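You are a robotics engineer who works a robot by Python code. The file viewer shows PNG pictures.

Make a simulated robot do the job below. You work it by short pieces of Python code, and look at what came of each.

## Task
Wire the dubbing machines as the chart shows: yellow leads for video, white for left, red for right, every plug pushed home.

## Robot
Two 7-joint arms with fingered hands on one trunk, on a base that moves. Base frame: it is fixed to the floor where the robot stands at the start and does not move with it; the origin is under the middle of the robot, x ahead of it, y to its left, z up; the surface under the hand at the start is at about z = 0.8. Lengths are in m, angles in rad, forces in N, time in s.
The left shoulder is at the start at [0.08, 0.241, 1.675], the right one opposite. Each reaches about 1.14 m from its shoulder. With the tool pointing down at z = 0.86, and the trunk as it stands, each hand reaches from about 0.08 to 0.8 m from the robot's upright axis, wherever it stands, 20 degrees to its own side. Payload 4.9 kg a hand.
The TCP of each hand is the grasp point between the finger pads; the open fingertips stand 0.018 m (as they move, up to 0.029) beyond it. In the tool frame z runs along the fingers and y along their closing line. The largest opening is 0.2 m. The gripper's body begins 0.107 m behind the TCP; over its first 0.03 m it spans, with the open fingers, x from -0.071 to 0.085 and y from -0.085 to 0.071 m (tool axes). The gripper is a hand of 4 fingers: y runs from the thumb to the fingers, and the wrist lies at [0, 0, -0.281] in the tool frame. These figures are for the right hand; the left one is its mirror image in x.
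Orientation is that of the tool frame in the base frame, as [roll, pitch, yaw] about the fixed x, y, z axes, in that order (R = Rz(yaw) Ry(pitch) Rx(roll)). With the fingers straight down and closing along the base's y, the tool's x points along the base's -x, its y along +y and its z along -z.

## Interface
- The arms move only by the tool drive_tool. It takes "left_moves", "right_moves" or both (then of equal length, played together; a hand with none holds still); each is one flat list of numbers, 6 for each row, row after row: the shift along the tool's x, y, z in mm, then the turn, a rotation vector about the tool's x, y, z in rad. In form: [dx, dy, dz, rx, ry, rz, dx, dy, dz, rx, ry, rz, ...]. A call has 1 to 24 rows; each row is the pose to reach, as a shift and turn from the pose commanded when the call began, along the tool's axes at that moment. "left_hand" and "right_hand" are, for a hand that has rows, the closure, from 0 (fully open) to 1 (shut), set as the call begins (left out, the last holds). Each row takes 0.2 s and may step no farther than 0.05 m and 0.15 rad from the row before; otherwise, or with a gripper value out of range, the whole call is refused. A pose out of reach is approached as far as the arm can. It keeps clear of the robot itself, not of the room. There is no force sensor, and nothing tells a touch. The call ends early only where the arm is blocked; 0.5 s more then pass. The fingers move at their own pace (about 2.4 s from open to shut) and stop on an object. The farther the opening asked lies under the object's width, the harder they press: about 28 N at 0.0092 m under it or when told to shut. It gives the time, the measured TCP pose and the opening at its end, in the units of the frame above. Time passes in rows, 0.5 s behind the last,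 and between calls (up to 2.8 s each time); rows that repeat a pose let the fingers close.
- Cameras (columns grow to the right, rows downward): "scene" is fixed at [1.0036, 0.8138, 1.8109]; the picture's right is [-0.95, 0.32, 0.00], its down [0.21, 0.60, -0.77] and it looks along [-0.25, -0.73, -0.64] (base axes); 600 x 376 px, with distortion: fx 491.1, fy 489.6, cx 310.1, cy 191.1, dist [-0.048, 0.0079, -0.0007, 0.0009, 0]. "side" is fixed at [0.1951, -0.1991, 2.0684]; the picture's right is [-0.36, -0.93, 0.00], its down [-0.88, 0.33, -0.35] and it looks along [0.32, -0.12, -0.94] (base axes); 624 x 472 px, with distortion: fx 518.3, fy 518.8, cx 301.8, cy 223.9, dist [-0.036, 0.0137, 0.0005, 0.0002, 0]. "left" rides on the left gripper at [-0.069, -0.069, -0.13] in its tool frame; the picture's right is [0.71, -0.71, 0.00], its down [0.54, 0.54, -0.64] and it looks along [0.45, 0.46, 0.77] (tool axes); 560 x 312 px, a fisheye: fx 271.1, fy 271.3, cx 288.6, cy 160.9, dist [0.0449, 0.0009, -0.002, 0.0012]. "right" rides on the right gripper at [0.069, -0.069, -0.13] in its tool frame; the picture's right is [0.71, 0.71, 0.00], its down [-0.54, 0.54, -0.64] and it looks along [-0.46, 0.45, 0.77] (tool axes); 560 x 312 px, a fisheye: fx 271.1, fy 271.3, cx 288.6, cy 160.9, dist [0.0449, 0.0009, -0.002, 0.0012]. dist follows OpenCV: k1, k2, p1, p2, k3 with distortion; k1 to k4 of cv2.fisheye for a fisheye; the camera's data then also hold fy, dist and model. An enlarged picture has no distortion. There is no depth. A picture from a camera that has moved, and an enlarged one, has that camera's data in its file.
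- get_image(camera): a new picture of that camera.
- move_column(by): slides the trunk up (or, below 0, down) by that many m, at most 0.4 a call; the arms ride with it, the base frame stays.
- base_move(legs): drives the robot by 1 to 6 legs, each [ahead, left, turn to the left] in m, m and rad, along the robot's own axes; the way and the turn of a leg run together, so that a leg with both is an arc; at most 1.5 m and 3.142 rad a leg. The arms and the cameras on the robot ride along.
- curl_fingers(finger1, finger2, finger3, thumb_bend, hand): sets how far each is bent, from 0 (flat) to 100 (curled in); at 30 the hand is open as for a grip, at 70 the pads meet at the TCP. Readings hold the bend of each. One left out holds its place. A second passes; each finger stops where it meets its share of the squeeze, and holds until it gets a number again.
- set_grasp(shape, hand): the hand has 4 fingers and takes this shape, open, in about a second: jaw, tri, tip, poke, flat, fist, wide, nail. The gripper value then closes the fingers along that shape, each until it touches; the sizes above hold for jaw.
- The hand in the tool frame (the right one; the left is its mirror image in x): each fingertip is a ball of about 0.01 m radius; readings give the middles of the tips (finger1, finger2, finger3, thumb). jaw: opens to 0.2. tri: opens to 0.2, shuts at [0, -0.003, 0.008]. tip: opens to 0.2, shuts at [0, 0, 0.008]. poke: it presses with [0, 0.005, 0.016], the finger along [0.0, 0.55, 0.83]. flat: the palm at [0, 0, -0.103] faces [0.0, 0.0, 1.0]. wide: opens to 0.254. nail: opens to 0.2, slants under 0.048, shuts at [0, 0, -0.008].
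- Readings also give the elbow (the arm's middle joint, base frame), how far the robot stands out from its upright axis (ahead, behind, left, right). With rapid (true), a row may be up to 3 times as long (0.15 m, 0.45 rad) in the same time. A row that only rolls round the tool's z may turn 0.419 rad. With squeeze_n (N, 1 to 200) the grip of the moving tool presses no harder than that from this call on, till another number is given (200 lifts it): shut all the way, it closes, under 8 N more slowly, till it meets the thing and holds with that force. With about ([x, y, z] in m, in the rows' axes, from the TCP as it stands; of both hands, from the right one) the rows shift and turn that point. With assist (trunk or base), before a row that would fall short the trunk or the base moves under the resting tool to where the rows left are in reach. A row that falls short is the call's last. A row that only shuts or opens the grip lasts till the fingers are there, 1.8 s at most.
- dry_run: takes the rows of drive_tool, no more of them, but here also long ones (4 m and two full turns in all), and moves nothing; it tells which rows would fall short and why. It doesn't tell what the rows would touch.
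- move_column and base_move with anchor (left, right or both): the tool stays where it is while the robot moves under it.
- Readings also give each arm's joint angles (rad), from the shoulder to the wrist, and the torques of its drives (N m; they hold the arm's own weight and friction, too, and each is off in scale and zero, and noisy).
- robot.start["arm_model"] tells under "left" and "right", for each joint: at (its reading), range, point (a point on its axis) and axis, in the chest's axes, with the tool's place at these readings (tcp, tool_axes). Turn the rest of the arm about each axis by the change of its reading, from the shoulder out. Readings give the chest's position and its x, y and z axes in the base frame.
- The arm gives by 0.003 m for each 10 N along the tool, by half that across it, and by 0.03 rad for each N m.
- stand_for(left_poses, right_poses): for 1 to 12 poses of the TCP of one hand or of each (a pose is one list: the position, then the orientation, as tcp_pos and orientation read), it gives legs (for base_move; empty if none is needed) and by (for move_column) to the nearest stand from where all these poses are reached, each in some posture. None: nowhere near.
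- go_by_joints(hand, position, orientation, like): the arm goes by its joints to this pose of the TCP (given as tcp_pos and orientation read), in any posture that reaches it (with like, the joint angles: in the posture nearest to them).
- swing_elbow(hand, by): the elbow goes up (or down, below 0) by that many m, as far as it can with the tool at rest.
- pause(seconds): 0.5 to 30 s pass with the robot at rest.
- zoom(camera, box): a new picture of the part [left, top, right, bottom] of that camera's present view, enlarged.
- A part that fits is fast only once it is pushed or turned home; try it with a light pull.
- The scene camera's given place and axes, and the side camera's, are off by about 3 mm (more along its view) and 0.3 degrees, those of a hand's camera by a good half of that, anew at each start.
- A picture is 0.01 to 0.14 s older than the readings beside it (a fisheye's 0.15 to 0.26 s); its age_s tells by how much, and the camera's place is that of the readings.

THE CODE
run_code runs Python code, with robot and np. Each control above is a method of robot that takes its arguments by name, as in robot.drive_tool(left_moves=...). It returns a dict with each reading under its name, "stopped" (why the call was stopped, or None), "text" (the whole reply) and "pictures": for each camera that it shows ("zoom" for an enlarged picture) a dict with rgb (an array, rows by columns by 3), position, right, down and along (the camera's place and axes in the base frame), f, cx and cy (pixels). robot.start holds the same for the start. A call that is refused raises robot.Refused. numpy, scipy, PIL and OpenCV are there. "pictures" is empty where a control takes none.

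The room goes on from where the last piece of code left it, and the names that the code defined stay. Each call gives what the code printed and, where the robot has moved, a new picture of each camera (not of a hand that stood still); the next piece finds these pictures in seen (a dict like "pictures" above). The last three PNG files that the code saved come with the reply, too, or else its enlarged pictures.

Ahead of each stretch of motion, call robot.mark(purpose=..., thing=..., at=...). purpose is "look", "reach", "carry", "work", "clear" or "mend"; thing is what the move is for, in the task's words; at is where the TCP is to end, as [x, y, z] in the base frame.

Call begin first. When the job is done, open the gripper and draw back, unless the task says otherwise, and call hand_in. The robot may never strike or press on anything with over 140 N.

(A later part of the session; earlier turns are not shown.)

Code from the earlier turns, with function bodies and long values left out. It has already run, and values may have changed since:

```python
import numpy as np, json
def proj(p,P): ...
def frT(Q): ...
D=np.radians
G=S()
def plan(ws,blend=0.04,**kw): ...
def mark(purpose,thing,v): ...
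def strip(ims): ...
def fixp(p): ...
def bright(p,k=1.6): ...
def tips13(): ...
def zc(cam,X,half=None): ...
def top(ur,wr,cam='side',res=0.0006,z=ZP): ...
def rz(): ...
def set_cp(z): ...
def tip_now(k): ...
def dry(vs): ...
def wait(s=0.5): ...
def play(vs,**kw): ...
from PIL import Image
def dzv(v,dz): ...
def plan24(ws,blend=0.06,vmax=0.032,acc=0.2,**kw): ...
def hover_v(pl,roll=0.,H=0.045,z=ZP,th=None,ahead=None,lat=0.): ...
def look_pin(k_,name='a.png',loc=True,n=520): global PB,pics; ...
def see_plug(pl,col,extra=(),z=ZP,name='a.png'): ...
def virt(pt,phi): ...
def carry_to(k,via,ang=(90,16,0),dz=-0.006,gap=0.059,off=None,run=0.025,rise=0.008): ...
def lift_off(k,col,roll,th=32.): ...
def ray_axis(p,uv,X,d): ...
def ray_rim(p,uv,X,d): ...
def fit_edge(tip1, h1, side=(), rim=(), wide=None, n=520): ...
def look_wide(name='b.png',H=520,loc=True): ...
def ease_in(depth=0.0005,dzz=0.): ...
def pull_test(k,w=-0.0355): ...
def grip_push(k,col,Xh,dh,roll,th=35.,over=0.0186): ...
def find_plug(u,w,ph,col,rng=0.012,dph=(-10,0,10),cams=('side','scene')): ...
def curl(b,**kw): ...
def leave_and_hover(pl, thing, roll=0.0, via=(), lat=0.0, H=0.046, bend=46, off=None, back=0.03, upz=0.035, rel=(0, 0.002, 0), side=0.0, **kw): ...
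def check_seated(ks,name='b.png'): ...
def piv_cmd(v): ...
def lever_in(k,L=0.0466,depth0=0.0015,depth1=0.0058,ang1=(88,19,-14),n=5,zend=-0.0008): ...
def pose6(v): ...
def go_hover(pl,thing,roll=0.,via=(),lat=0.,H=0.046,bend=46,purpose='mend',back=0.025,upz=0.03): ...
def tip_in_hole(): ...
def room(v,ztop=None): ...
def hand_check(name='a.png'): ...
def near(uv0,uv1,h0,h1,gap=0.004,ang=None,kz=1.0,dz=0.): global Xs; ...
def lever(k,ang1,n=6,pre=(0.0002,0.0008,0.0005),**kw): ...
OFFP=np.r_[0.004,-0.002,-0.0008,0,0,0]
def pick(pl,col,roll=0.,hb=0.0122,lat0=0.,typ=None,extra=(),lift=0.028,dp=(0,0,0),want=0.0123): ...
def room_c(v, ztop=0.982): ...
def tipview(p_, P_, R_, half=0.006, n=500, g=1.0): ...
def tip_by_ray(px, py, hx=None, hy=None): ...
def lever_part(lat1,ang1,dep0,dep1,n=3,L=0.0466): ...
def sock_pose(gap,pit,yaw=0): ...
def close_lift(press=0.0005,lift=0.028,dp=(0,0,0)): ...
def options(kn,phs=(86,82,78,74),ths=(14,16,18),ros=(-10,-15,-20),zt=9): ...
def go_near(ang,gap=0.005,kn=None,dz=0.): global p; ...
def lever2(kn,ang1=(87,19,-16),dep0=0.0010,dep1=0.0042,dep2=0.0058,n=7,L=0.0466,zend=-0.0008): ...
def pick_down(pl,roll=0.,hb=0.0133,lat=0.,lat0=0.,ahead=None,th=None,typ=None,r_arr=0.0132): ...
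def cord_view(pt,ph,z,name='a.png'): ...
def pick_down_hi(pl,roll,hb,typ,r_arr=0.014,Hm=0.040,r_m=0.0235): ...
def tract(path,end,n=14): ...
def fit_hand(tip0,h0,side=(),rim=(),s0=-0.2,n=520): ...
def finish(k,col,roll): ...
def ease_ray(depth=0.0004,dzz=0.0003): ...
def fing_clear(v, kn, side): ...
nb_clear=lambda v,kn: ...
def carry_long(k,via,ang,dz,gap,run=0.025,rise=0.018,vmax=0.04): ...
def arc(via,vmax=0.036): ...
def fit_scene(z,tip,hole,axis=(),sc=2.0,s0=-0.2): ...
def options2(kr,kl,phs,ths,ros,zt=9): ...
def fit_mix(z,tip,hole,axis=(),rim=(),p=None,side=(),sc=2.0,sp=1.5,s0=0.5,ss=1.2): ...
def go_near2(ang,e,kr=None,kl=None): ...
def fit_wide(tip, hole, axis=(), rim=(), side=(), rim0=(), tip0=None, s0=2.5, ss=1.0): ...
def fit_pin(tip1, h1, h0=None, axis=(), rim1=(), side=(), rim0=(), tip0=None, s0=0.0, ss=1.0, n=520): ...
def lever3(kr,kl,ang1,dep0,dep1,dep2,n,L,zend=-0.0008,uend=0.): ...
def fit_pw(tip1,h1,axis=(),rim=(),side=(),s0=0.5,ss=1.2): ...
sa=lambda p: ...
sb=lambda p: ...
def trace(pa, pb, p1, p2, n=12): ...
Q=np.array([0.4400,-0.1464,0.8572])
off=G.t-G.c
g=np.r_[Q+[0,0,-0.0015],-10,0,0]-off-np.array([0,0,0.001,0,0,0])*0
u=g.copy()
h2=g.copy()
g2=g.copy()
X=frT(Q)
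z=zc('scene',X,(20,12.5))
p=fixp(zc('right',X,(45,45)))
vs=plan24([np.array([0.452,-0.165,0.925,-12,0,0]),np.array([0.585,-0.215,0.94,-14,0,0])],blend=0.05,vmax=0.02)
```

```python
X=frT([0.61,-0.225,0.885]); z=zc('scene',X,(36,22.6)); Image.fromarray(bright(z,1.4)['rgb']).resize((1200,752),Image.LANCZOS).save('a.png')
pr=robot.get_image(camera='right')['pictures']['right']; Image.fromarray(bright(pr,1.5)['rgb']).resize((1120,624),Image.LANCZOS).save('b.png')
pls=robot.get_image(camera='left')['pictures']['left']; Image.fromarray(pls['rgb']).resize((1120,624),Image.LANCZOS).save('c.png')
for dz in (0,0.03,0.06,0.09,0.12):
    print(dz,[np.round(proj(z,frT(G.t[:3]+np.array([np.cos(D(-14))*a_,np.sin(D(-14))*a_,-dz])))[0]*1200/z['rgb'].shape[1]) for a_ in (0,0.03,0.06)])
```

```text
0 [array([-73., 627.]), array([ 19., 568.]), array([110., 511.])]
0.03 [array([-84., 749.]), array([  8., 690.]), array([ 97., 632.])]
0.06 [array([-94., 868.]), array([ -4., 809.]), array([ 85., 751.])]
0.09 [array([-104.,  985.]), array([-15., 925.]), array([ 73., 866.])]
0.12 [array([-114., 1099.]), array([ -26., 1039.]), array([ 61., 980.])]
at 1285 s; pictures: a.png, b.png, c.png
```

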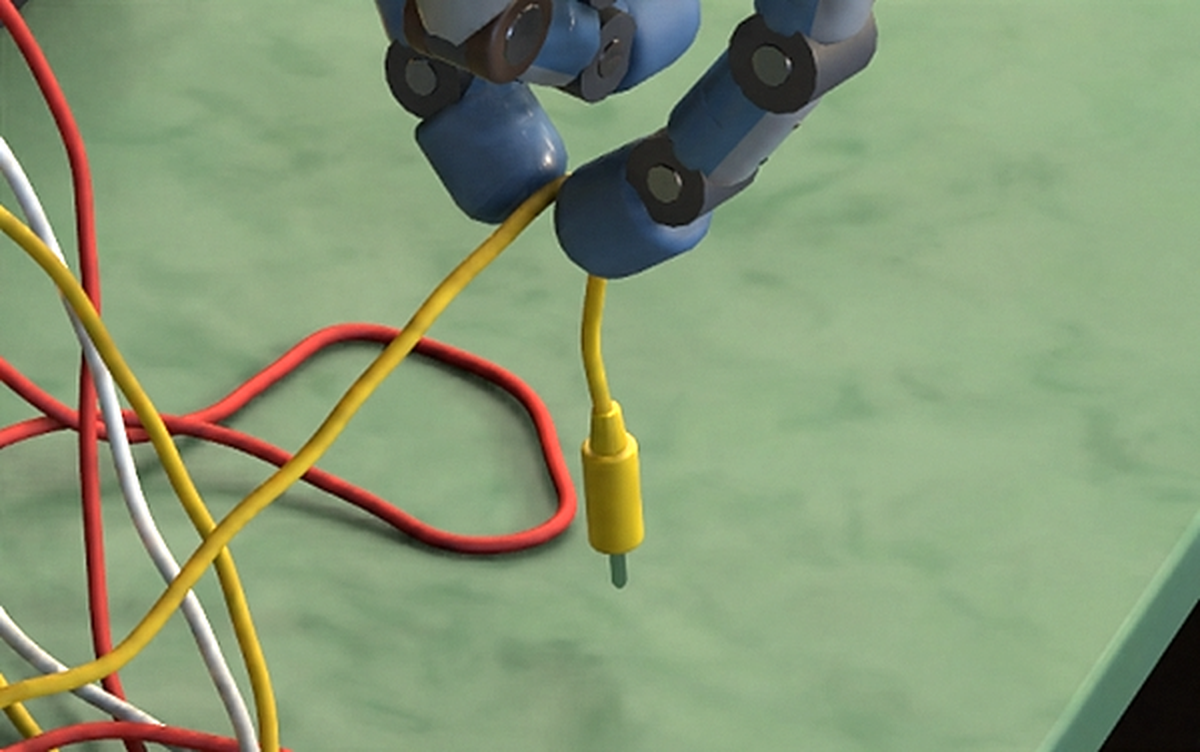

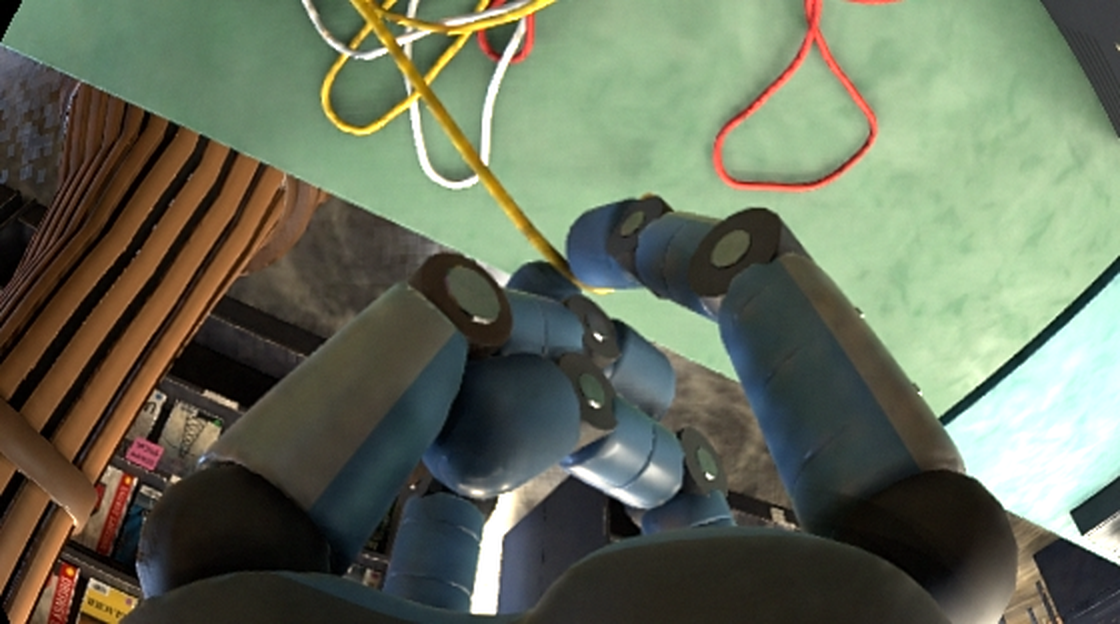

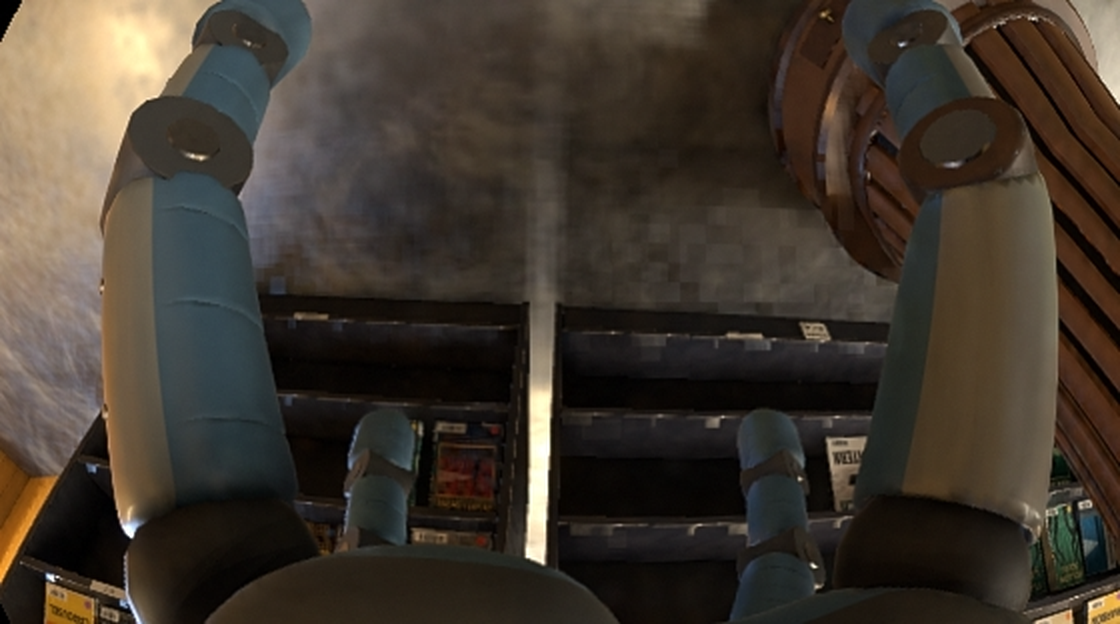

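```python
vs=plan24([np.array([0.70,-0.245,0.935,12,0,0])],vmax=0.02)
if dry(vs): mark('mend',G.thing+', drawn out by its cord',vs[-1]); play(vs); print(tips13())
top((-0.1,0.8),(-0.36,0.02),cam='scene',res=0.0007).save('a.png')
top((-0.1,0.8),(-0.36,0.02),cam='side',res=0.0007).save('b.png')
```

```text
every row is in reach
t 1287.4  | cmd [ 0.7   -0.245  0.935] [12.  0.  0.] | m-c [ 3.7 -1.1  0.2] | r,z,x,y [10.6  7.2 -0.2 -1. ] | F [ 1.6 -0.5  0.2]
([0.0104, -0.0014, 0.007], [-0.0108, -0.0007, 0.0075])
at 1288 s; pictures: scene, right, side, a.png, b.png
```

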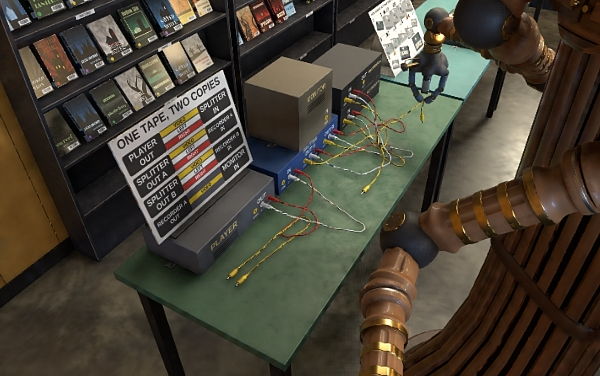

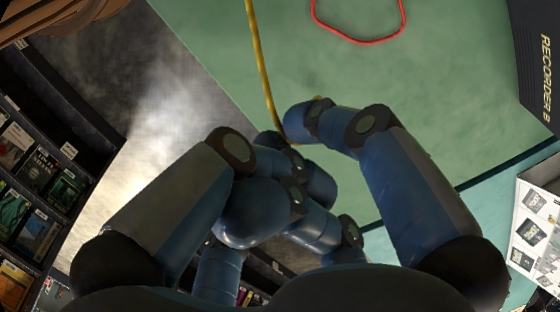

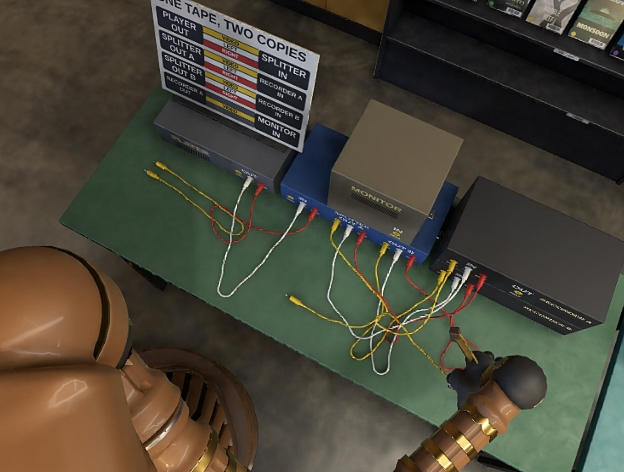

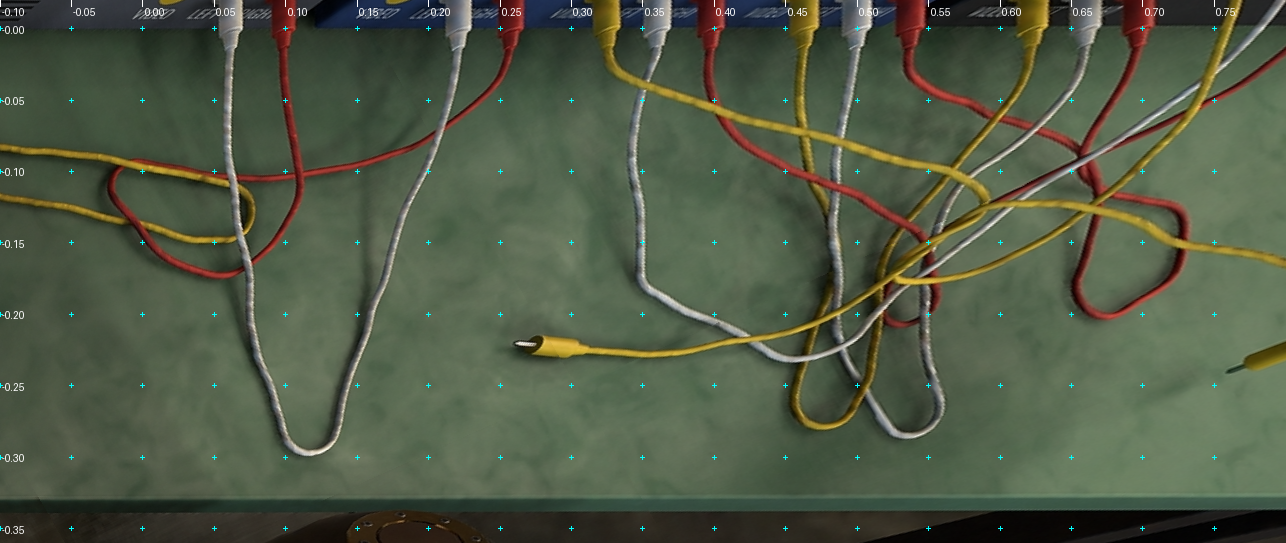

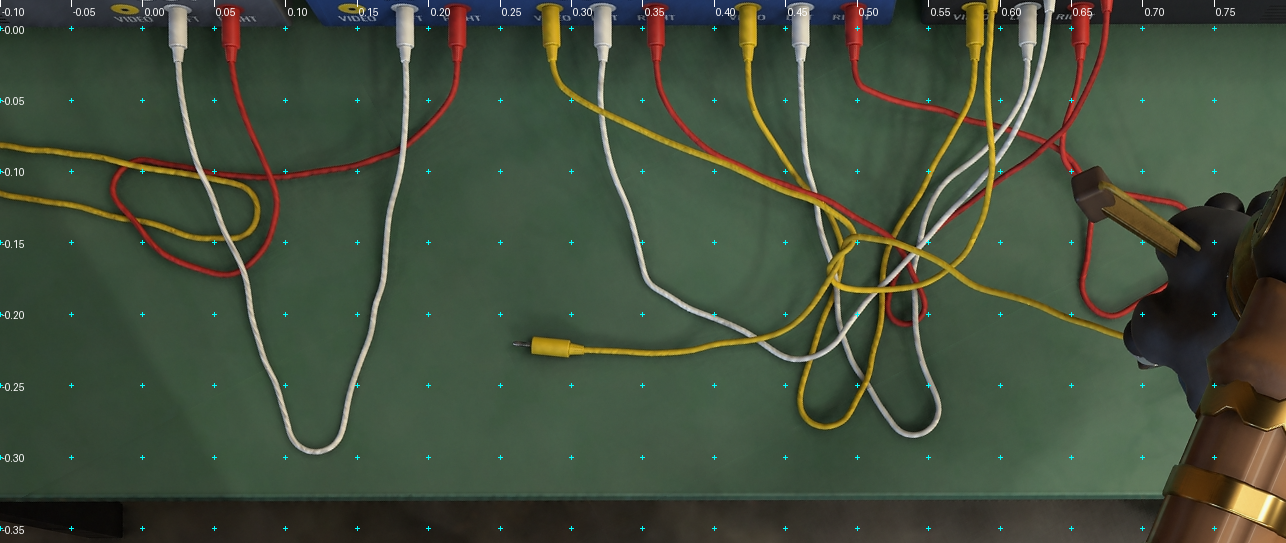

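```python
ws=[np.array(v,float) for v in ([0.728,-0.247,0.922,12,0,0],[0.722,-0.248,0.905,12,0,0],[0.69,-0.254,0.866,12,0,0],[0.645,-0.262,0.826,12,0,0])]
vs=plan24(ws,blend=0.02,vmax=0.013); print(len(vs))
if dry(vs): mark('mend',G.thing+', laid down for a new grip',vs[-1]); play(vs); print(tips13())
top((0.2,1.0),(-0.36,0.02),cam='scene',res=0.0007).save('a.png')
top((0.2,1.0),(-0.36,0.02),cam='side',res=0.0007).save('b.png')
```

```text
17
every row is in reach
t 1292.1  | cmd [ 0.645 -0.262  0.826] [12.  0.  0.] | m-c [ 3.8 -0.1 -0.3] | r,z,x,y [10.6  7.  -0.1 -0.4] | F [-0.2 -0.4  0.2]
([0.0105, 0.0, 0.0066], [-0.0108, -0.0007, 0.0075])
at 1292 s; pictures: scene, right, side, a.png, b.png
```

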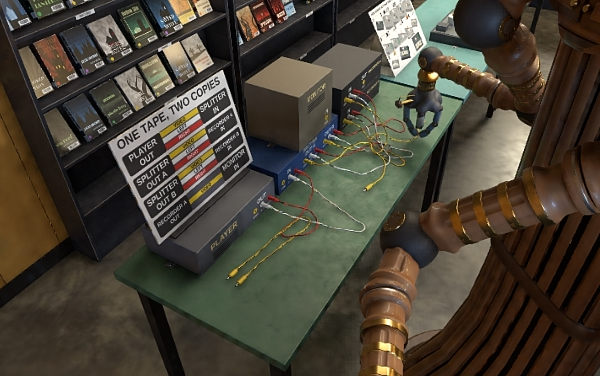

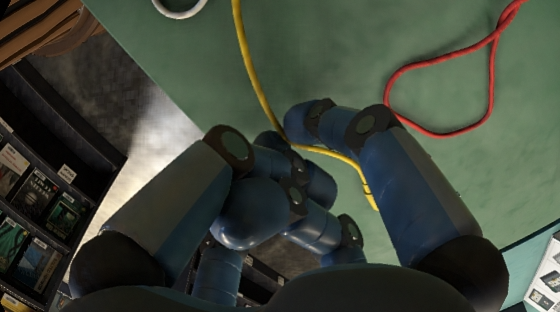

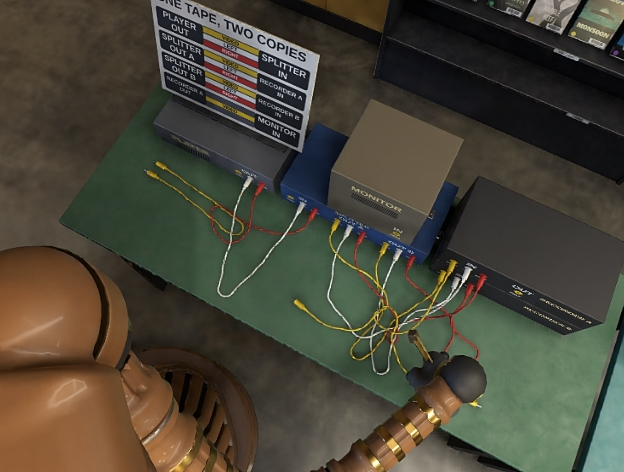

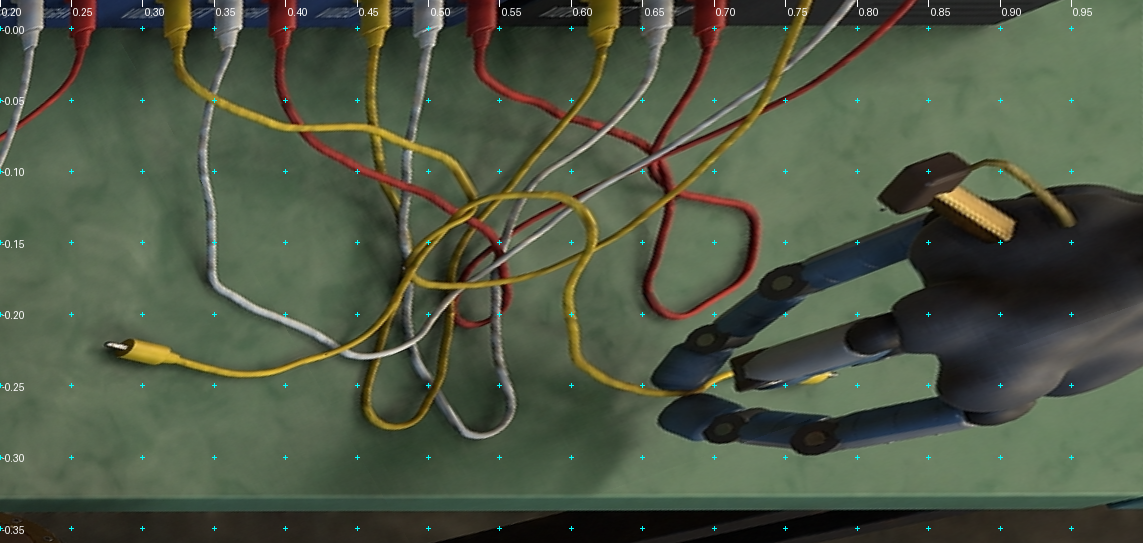

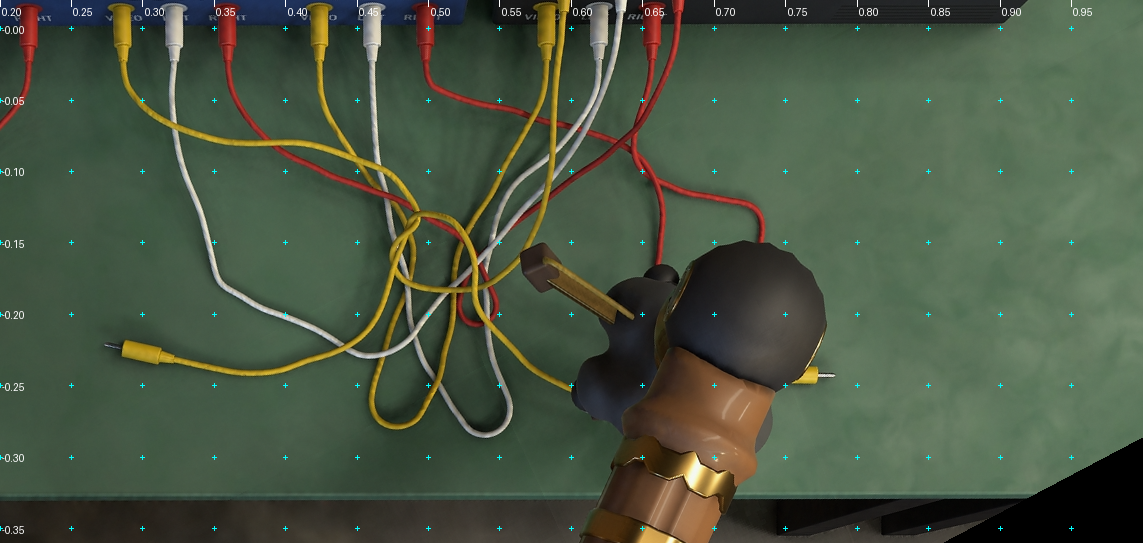

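```python
pl=np.array([0.759,-0.2425,1.0])
up=dzv(G.c,0.02); mark('clear',G.thing,up); curl(46); set_cp(0.); up=dzv(G.c,0.016); up[0]+=0.01
G.thing='yellow lead for recorder A out to monitor, first plug'
h=hover_v(pl,0,H=0.046)-OFFP
vs=plan24([up,h],blend=0.02,vmax=0.03)
if dry(vs):
    mark('reach',G.thing,h); play(vs,squeeze_n=200); print(G.r['right_fingertips'],G.r['right_joint angles'])
    pl=see_plug(pl,'y')
```

```text
curl 46 t 1293.5  | cmd [ 0.645 -0.262  0.826] [12.  0.  0.] | m-c [ 3.9 -0.1 -0.2] | r,z,x,y [31.9  6.4 -1.2  0.2] | F [ 0.2 -0.1 -0.2]
every row is in reach
t 1295.6  | cmd [ 0.7345 -0.2409  0.8371] [1. 2. 0.] | m-c [ 3.4 -0.7 -0.3] | r,z,x,y [69.5  9.  -0.4 -0.4] | F [ 0.4 -0.1 -0.3]
[[0.0691, -0.0009, 0.009], [-0.0003, -0.0246, -0.0708], [-0.0699, 0.0, 0.0091], [-0.0005, 0.022, -0.0241]] [-0.368, -0.855, 1.66, 1.388, 0.826, -1.491, 1.004]
locate [] true-meas [0. 0. 0.] true-cmd [ 3.4 -0.7 -0.3] [-0.05 -0.08  0.23] res mm None
hand cam [ 0.7564 -0.2456 -1.4412] 0.79 vs given [-2.6 -3.1 -2.4]
two cams [ 0.7601 -0.246   0.8049] [358.7  -0.3] [(np.float32(0.51), np.float32(0.26)), (np.float32(0.68), np.float32(0.25))]
at 1296 s; pictures: scene, right, side, a.png
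```

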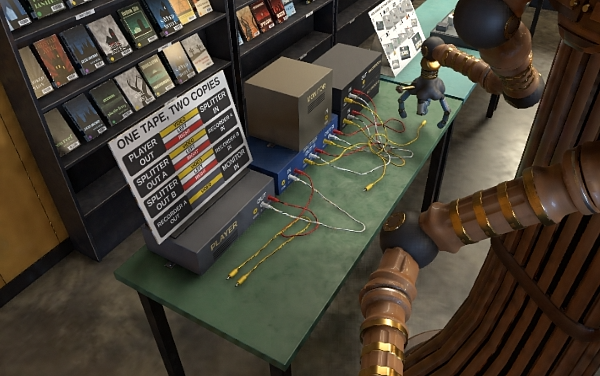

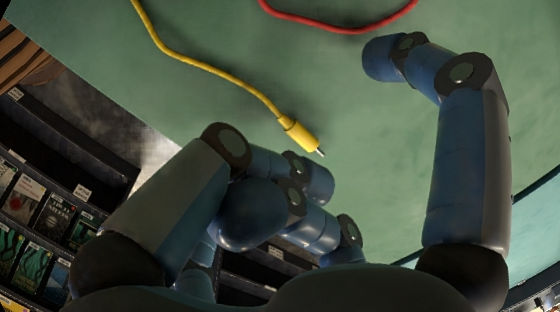

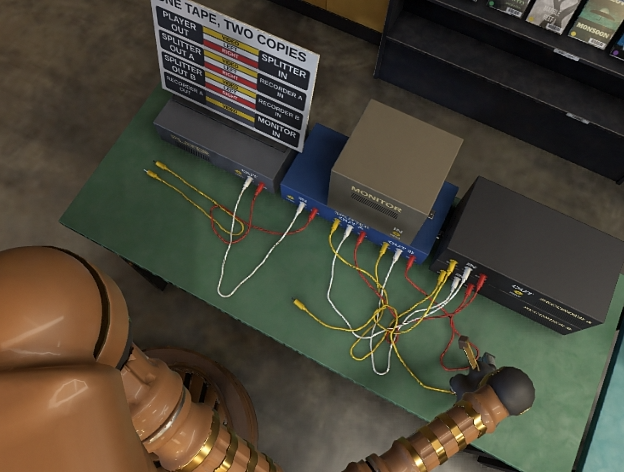

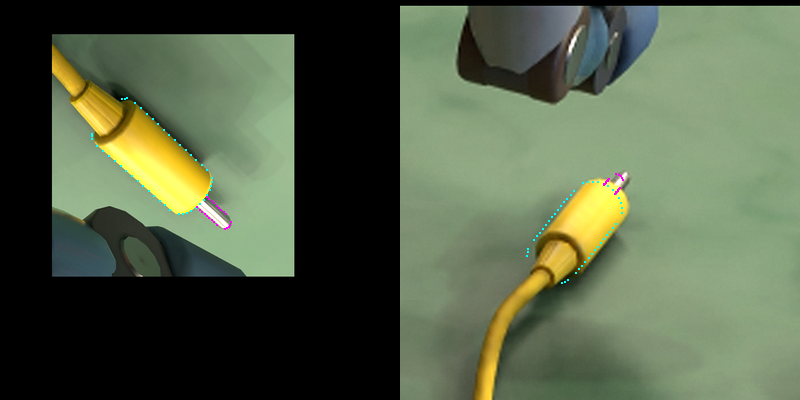

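```python
pl=np.array([0.7570,-0.2457,-1.4])
ok=pick(pl,'y',roll=0,typ=[0.0034,-0.001,-0.0008]); print(ok)
look_wide()
```

```text
t 1296.3  | cmd [ 0.7331 -0.2444  0.8348] [-1.4  2.   0. ] | m-c [ 4.5 -0.2  0.4] | r,z,x,y [69.5  9.  -0.4 -0.4] | F [-0.  -0.2  0.2]
curl 100 t 1297.6  | cmd [ 0.7331 -0.2444  0.8348] [-1.4  2.   0. ] | m-c [ 4.2 -0.3  0.6] | r,z,x,y [52.3  7.  -0.5  0.1] | F [ 0.1 -0.2  0.2]
t 1299.3  | cmd [ 0.7331 -0.2444  0.8198] [-1.4  2.   0. ] | m-c [ 2.6  0.1 -2. ] | r,z,x,y [26.6 -1.6 -0.8  0. ] | F [ 0.4 -0.1  0.3]
t 1302.8  | cmd [ 0.7331 -0.2444  0.8026] [-1.4  2.   0. ] | m-c [ 2.2 -0.7  0.1] | r,z,x,y [10.8 -9.9 -0.1  0.4] | F [ 0.3 -0.  -0.7]
locate [] true-meas [0. 0. 0.] true-cmd [ 2.2 -0.7  0.1] [0.23 0.15 0.17] res mm None
balls z 13.0 final 13.6 press 1.3 rear face [-0.1  8.8 -2.6]
t 1303.4  | cmd [ 0.7331 -0.2444  0.8013] [-1.4  2.   0. ] | m-c [ 4.1 -2.1 -0.2] | r,z,x,y [10.8 -9.9 -0.1  0.4] | F [ 0.9 -0.  -0.6]
curl 100 t 1304.3  | cmd [ 0.7331 -0.2444  0.8013] [-1.4  2.   0. ] | m-c [ 3.7 -2.3 -0. ] | r,z,x,y [10.  -9.  -0.  -0.1] | F [ 0.4 -0.4 -1.9]
t 1305.7  | cmd [ 0.7331 -0.2444  0.8293] [-1.4  2.   0. ] | m-c [ 3.1 -1.9 -1. ] | r,z,x,y [10.  -9.  -0.  -0.1] | F [-0.1 -0.2  0.6]
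[[0.0099, -0.0001, -0.0087], [0.0002, -0.0202, -0.0724], [-0.01, -0.0001, -0.0092], [0.0007, 0.0245, -0.0269]]
True
locate [] true-meas [0. 0. 0.] true-cmd [ 3.1 -1.9 -1. ] [0.23 0.15 0.17] res mm None
at 1306 s; pictures: scene, right, side, b.png
```

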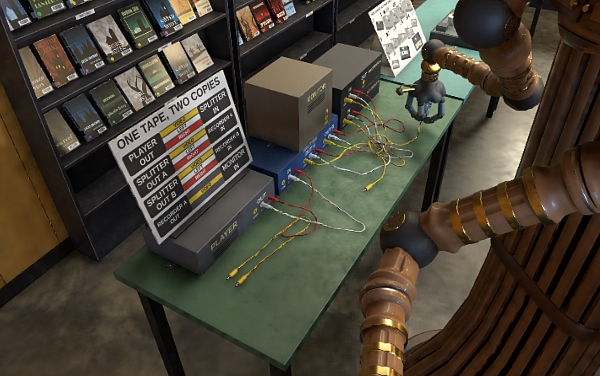

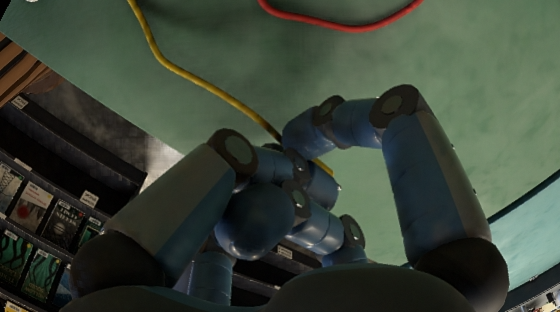

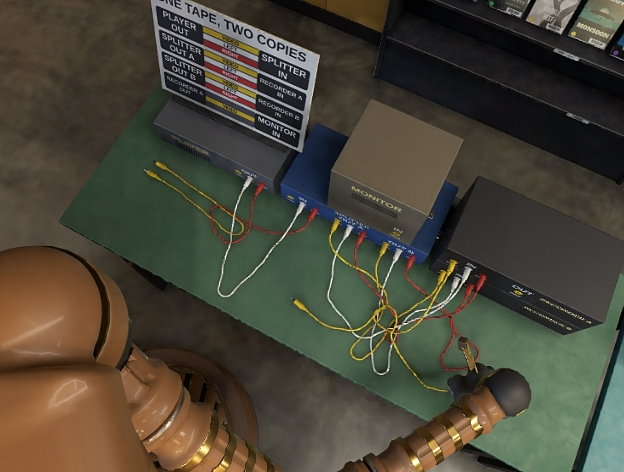

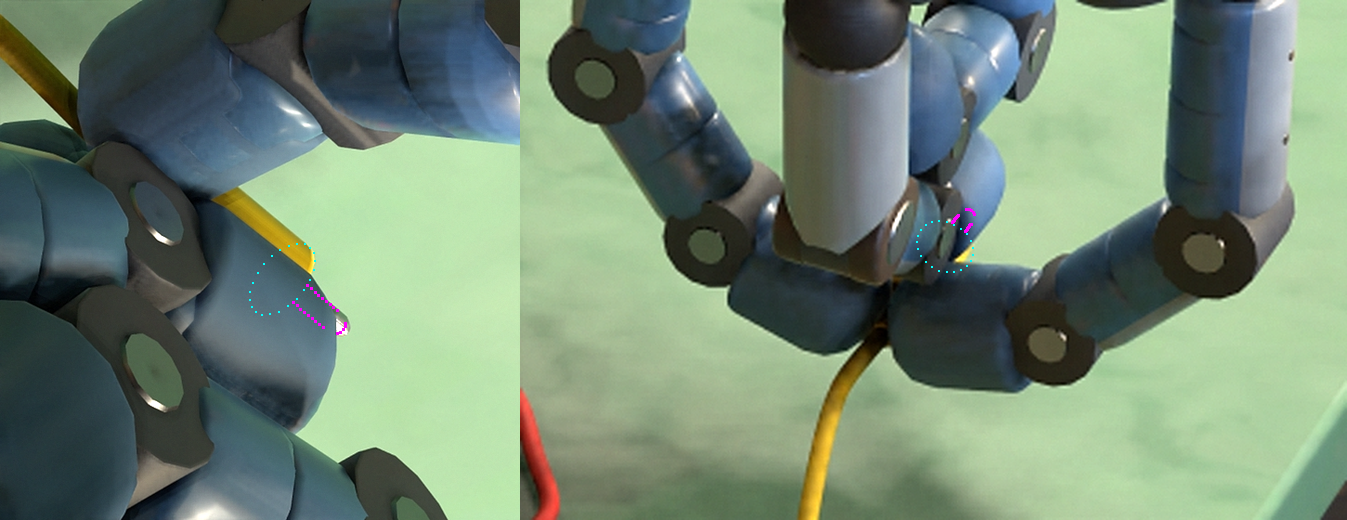

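```python
k='RO_V'; G.ztop=0.984
carry_to(k,[[0.738,-0.205,0.875,30,6,0],[0.734,-0.14,0.925,70,12,1]],ang=(90,14,2),dz=-0.008,gap=0.064,run=0.02,rise=0.012)
look_wide(); look_pin(k,loc=False); tip_now(k); G.xm=rz()[2]; G.zp=rz()[1]+0.0075
```

```text
17 rows
every row is in reach
t 1309.5  | cmd [ 0.7315 -0.0569  0.9179] [90. 14.  2.] | m-c [ 1.6 -1.  -1.7] | r,z,x,y [10.  -9.  -0.  -0.1] | F [ 0.6  0.2 -0. ]
([0.0099, -0.0001, -0.0087], [-0.01, -0.0001, -0.0092]) [-0.653, -0.991, 1.772, 1.25, 1.101, -1.346, -0.457]
locate ['RO_V'] true-meas [ 3.  -0.1  1.8] true-cmd [ 4.6 -1.1  0.1] [-0.27  0.21  0.01] res mm 0.19
tip-socket mm [  1.7 -17.    7.1] [89.1 16.2]
at 1309 s; pictures: scene, right, side, b.png, a.png
```

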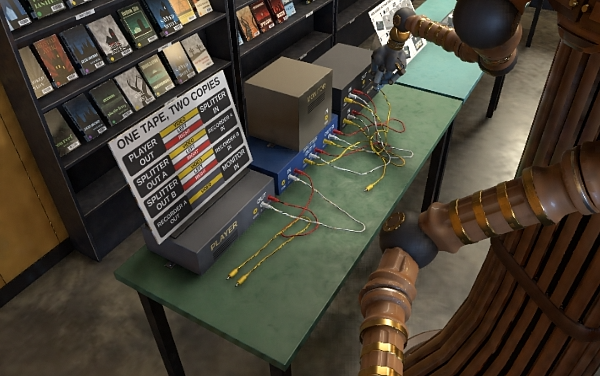

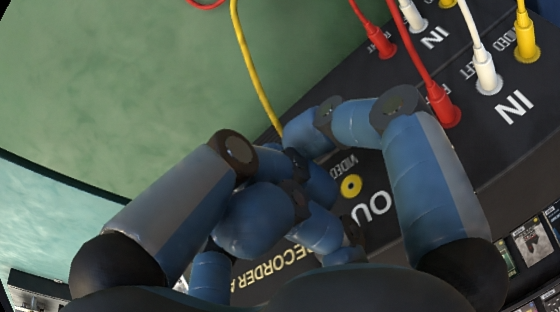

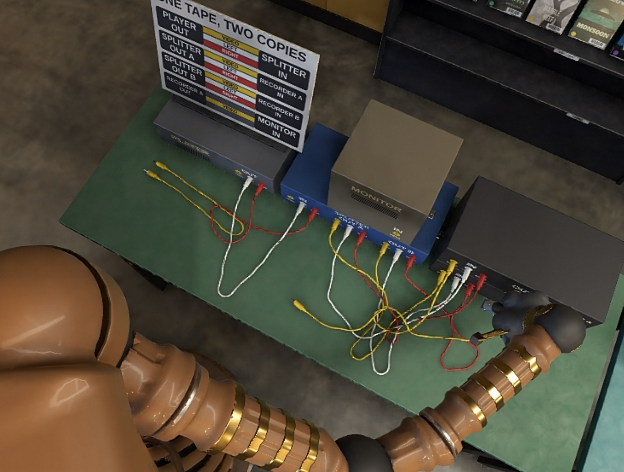

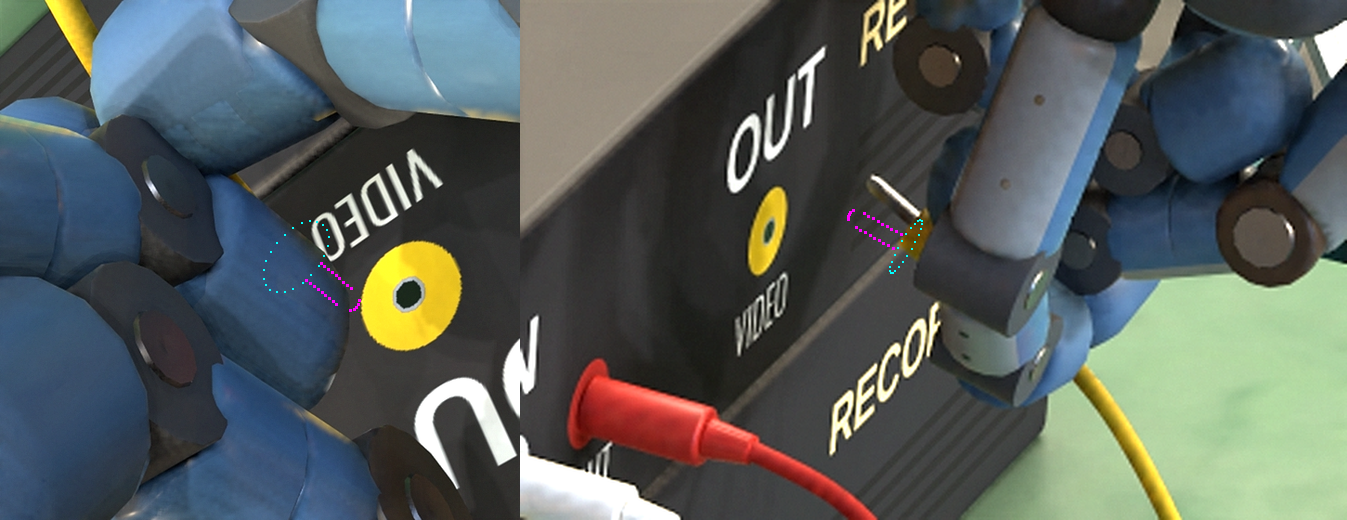

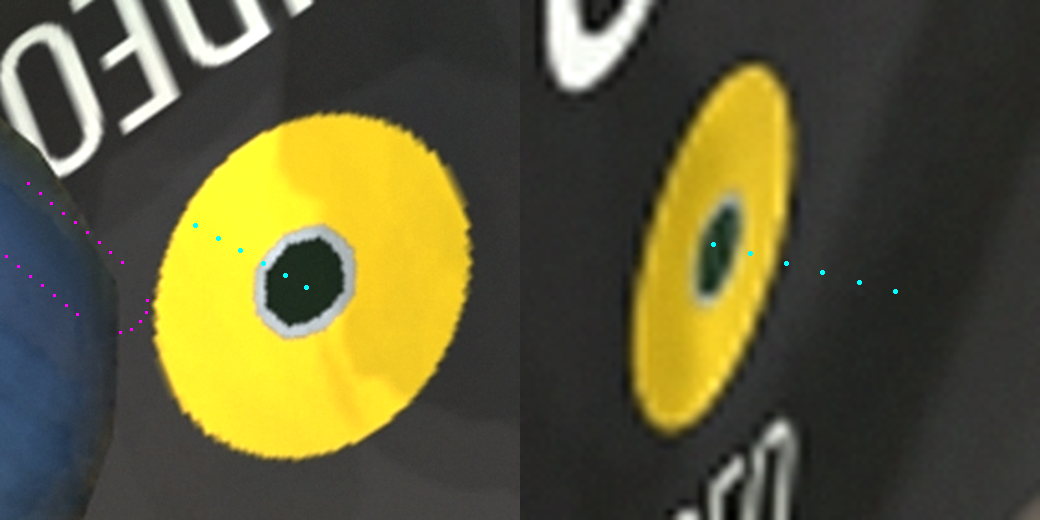

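```python
I=Image.open('b.png'); I.crop((830,150,970,290)).resize((840,840),Image.LANCZOS).save('c.png'); I.crop((200,140,300,240)).resize((800,800),Image.LANCZOS).save('d.png')
```

```text
at 1309 s; pictures: c.png, d.png
```

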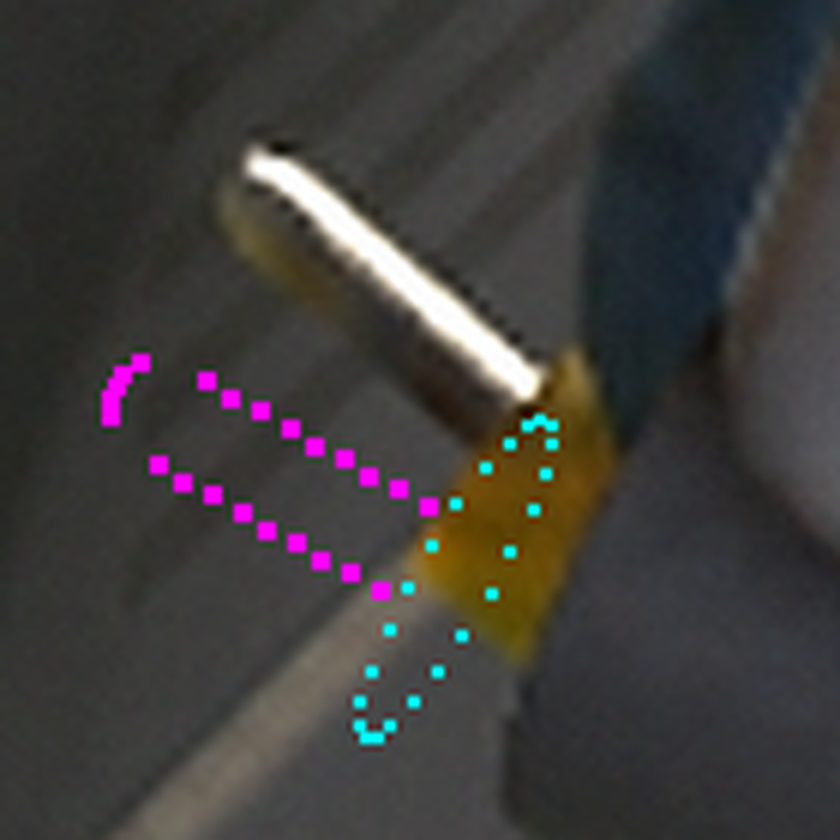

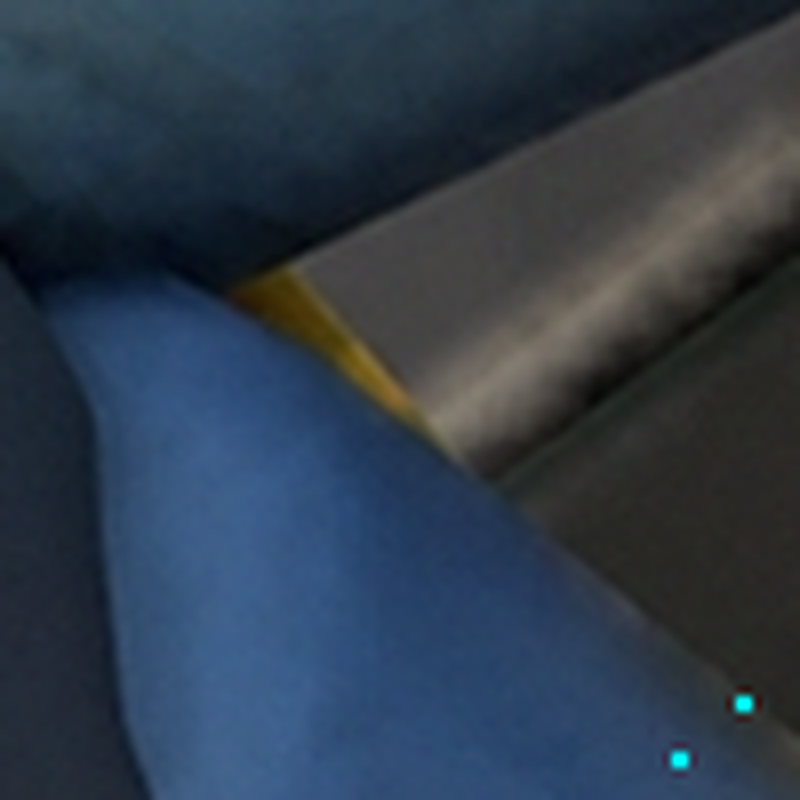

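```python
fit_wide((874.7,183.3),(768,231),axis=[(893.3,199.2),(911.7,215.8)],rim=[(925,208.7),(899.2,243.3),(911.7,225)],side=[(237.1,173.4),(246.3,183.8),(255,195)],s0=0.5,ss=1.2)
options2(None,'RA_R',(90,96,102),(8,11,14),(0,4),0.984)
look_wide(loc=False)
```

```text
fit [ 0.8 10.9 -4.3 -0.1  0.1] res [ 0.2  0.4  0.   0.4  0.3  0.5  0.6  0.1  0.1 -0.5] sphere-socket [  5.5 -20.5  13.4] world [84.1 24.9] pivot [  1.  -63.1  -6.3]
90 8 0 entry 19.7 [85.3 19.1] R  L [39.9 34.8] room [  1.3 119.1] 1.4
90 8 4 entry 19.7 [83.9 18.8] R  L [42.9 38.3] room [  1.3 116.6] 1.4
90 11 0 entry 22.6 [85.2 22.1] R  L [39.2 33.6] room [  4.3 116.1] 4.4
90 11 4 entry 22.6 [83.6 21.7] R  L [42. 37.] room [  4.3 113.6] 4.4
90 14 0 entry 25.5 [85.1 25.1] R  L [38.6 32.5] room [  7.2 113.1] 7.4
90 14 4 entry 25.6 [83.2 24.7] R  L [41.1 35.7] room [  7.2 110.6] 7.4
96 8 0 entry 19.2 [91.3 19.1] R  L [47.  41.1] room [  0.5 119.1] 1.7
96 8 4 entry 18.8 [89.9 18.8] R  L [49.7 44.4] room [  0.1 116.6] 1.3
96 11 0 entry 22.1 [91.2 22.1] R  L [46.6 40.3] room [  3.5 116.1] 4.7
96 11 4 entry 21.7 [89.6 21.7] R  L [49.  43.4] room [  3.1 113.6] 4.3
96 14 0 entry 25.1 [91.1 25.1] R  L [46.2 39.6] room [  6.5 113.1] 7.7
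96 14 4 entry 24.7 [89.2 24.7] R  L [48.4 42.4] room [  6.1 110.6] 7.3
102 8 0 entry 20.4 [97.3 19.1] R  L [54.3 48.1] room [ -0.3 119.1] 1.8
102 8 4 entry 19.6 [95.9 18.8] R  L [56.7 51.1] room [ -1.1 116.6] 1.0
102 11 0 entry 23.2 [97.2 22.1] R  L [54.2 47.6] room [  2.6 116.1] 4.8
102 11 4 entry 22.4 [95.6 21.7] R  L [56.3 50.4] room [  1.8 113.6] 4.0
102 14 0 entry 26.0 [97.1 25.1] R  L [54.  47.2] room [  5.5 113.1] 7.8
102 14 4 entry 25.2 [95.2 24.7] R  L [55.9 49.7] room [  4.7 110.6] 6.9
at 1309 s; pictures: b.png
```

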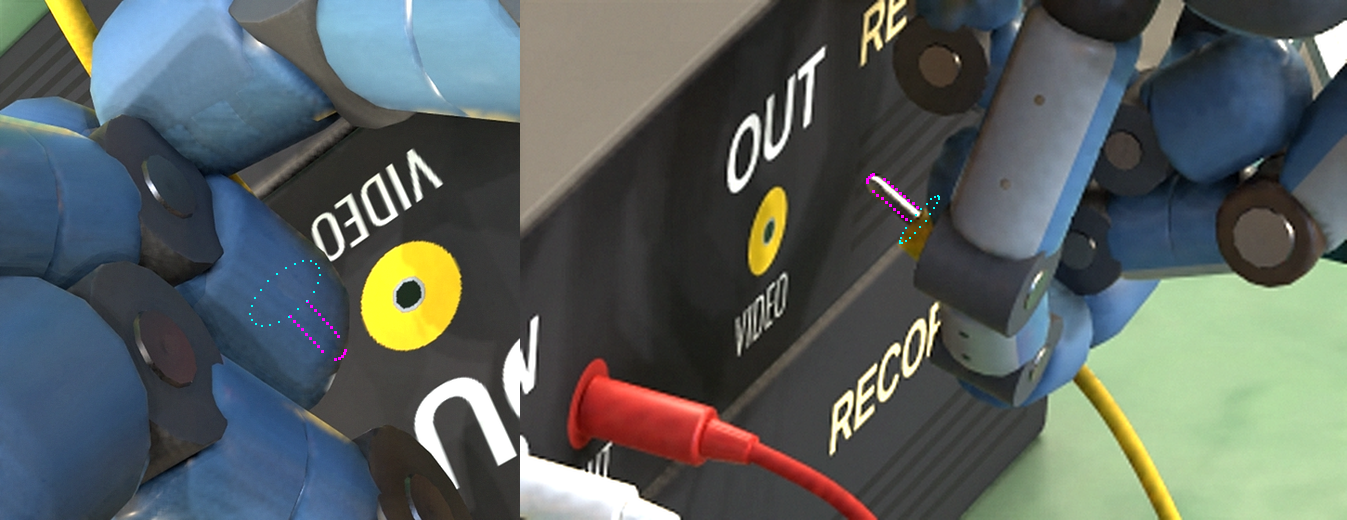

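```python
go_near2((95,12,0),[0,-0.0045,0],kl='RA_R')
I=Image.open('b.png'); I.crop((200,140,320,260)).resize((720,720),Image.LANCZOS).save('d.png')
```

```text
[(0, 54.8), (0, 52.7), (0, 49.3), (0, 45.9), (0, 43.5), (0, 42.0), (0, 41.5)] room [  9.7 115.1]
t 1311.1  | cmd [ 0.7305 -0.0418  0.9058] [95. 12.  0.] | m-c [ 3.1 -0.7 -0.4] | r,z,x,y [10.  -9.  -0.  -0.1] | F [ 0.4 -0.1  0.2]
([0.0099, -0.0001, -0.0087], [-0.01, -0.0001, -0.0092])
locate ['RO_V'] true-meas [ 1.4 -0.   0.9] true-cmd [ 4.5 -0.7  0.4] [-0.27 -0.04  0.06] res mm 0.11
tip-socket mm [-0.1 -2.6  0.8] [90.1 22.9]
at 1311 s; pictures: scene, right, side, b.png, a.png, d.png
```

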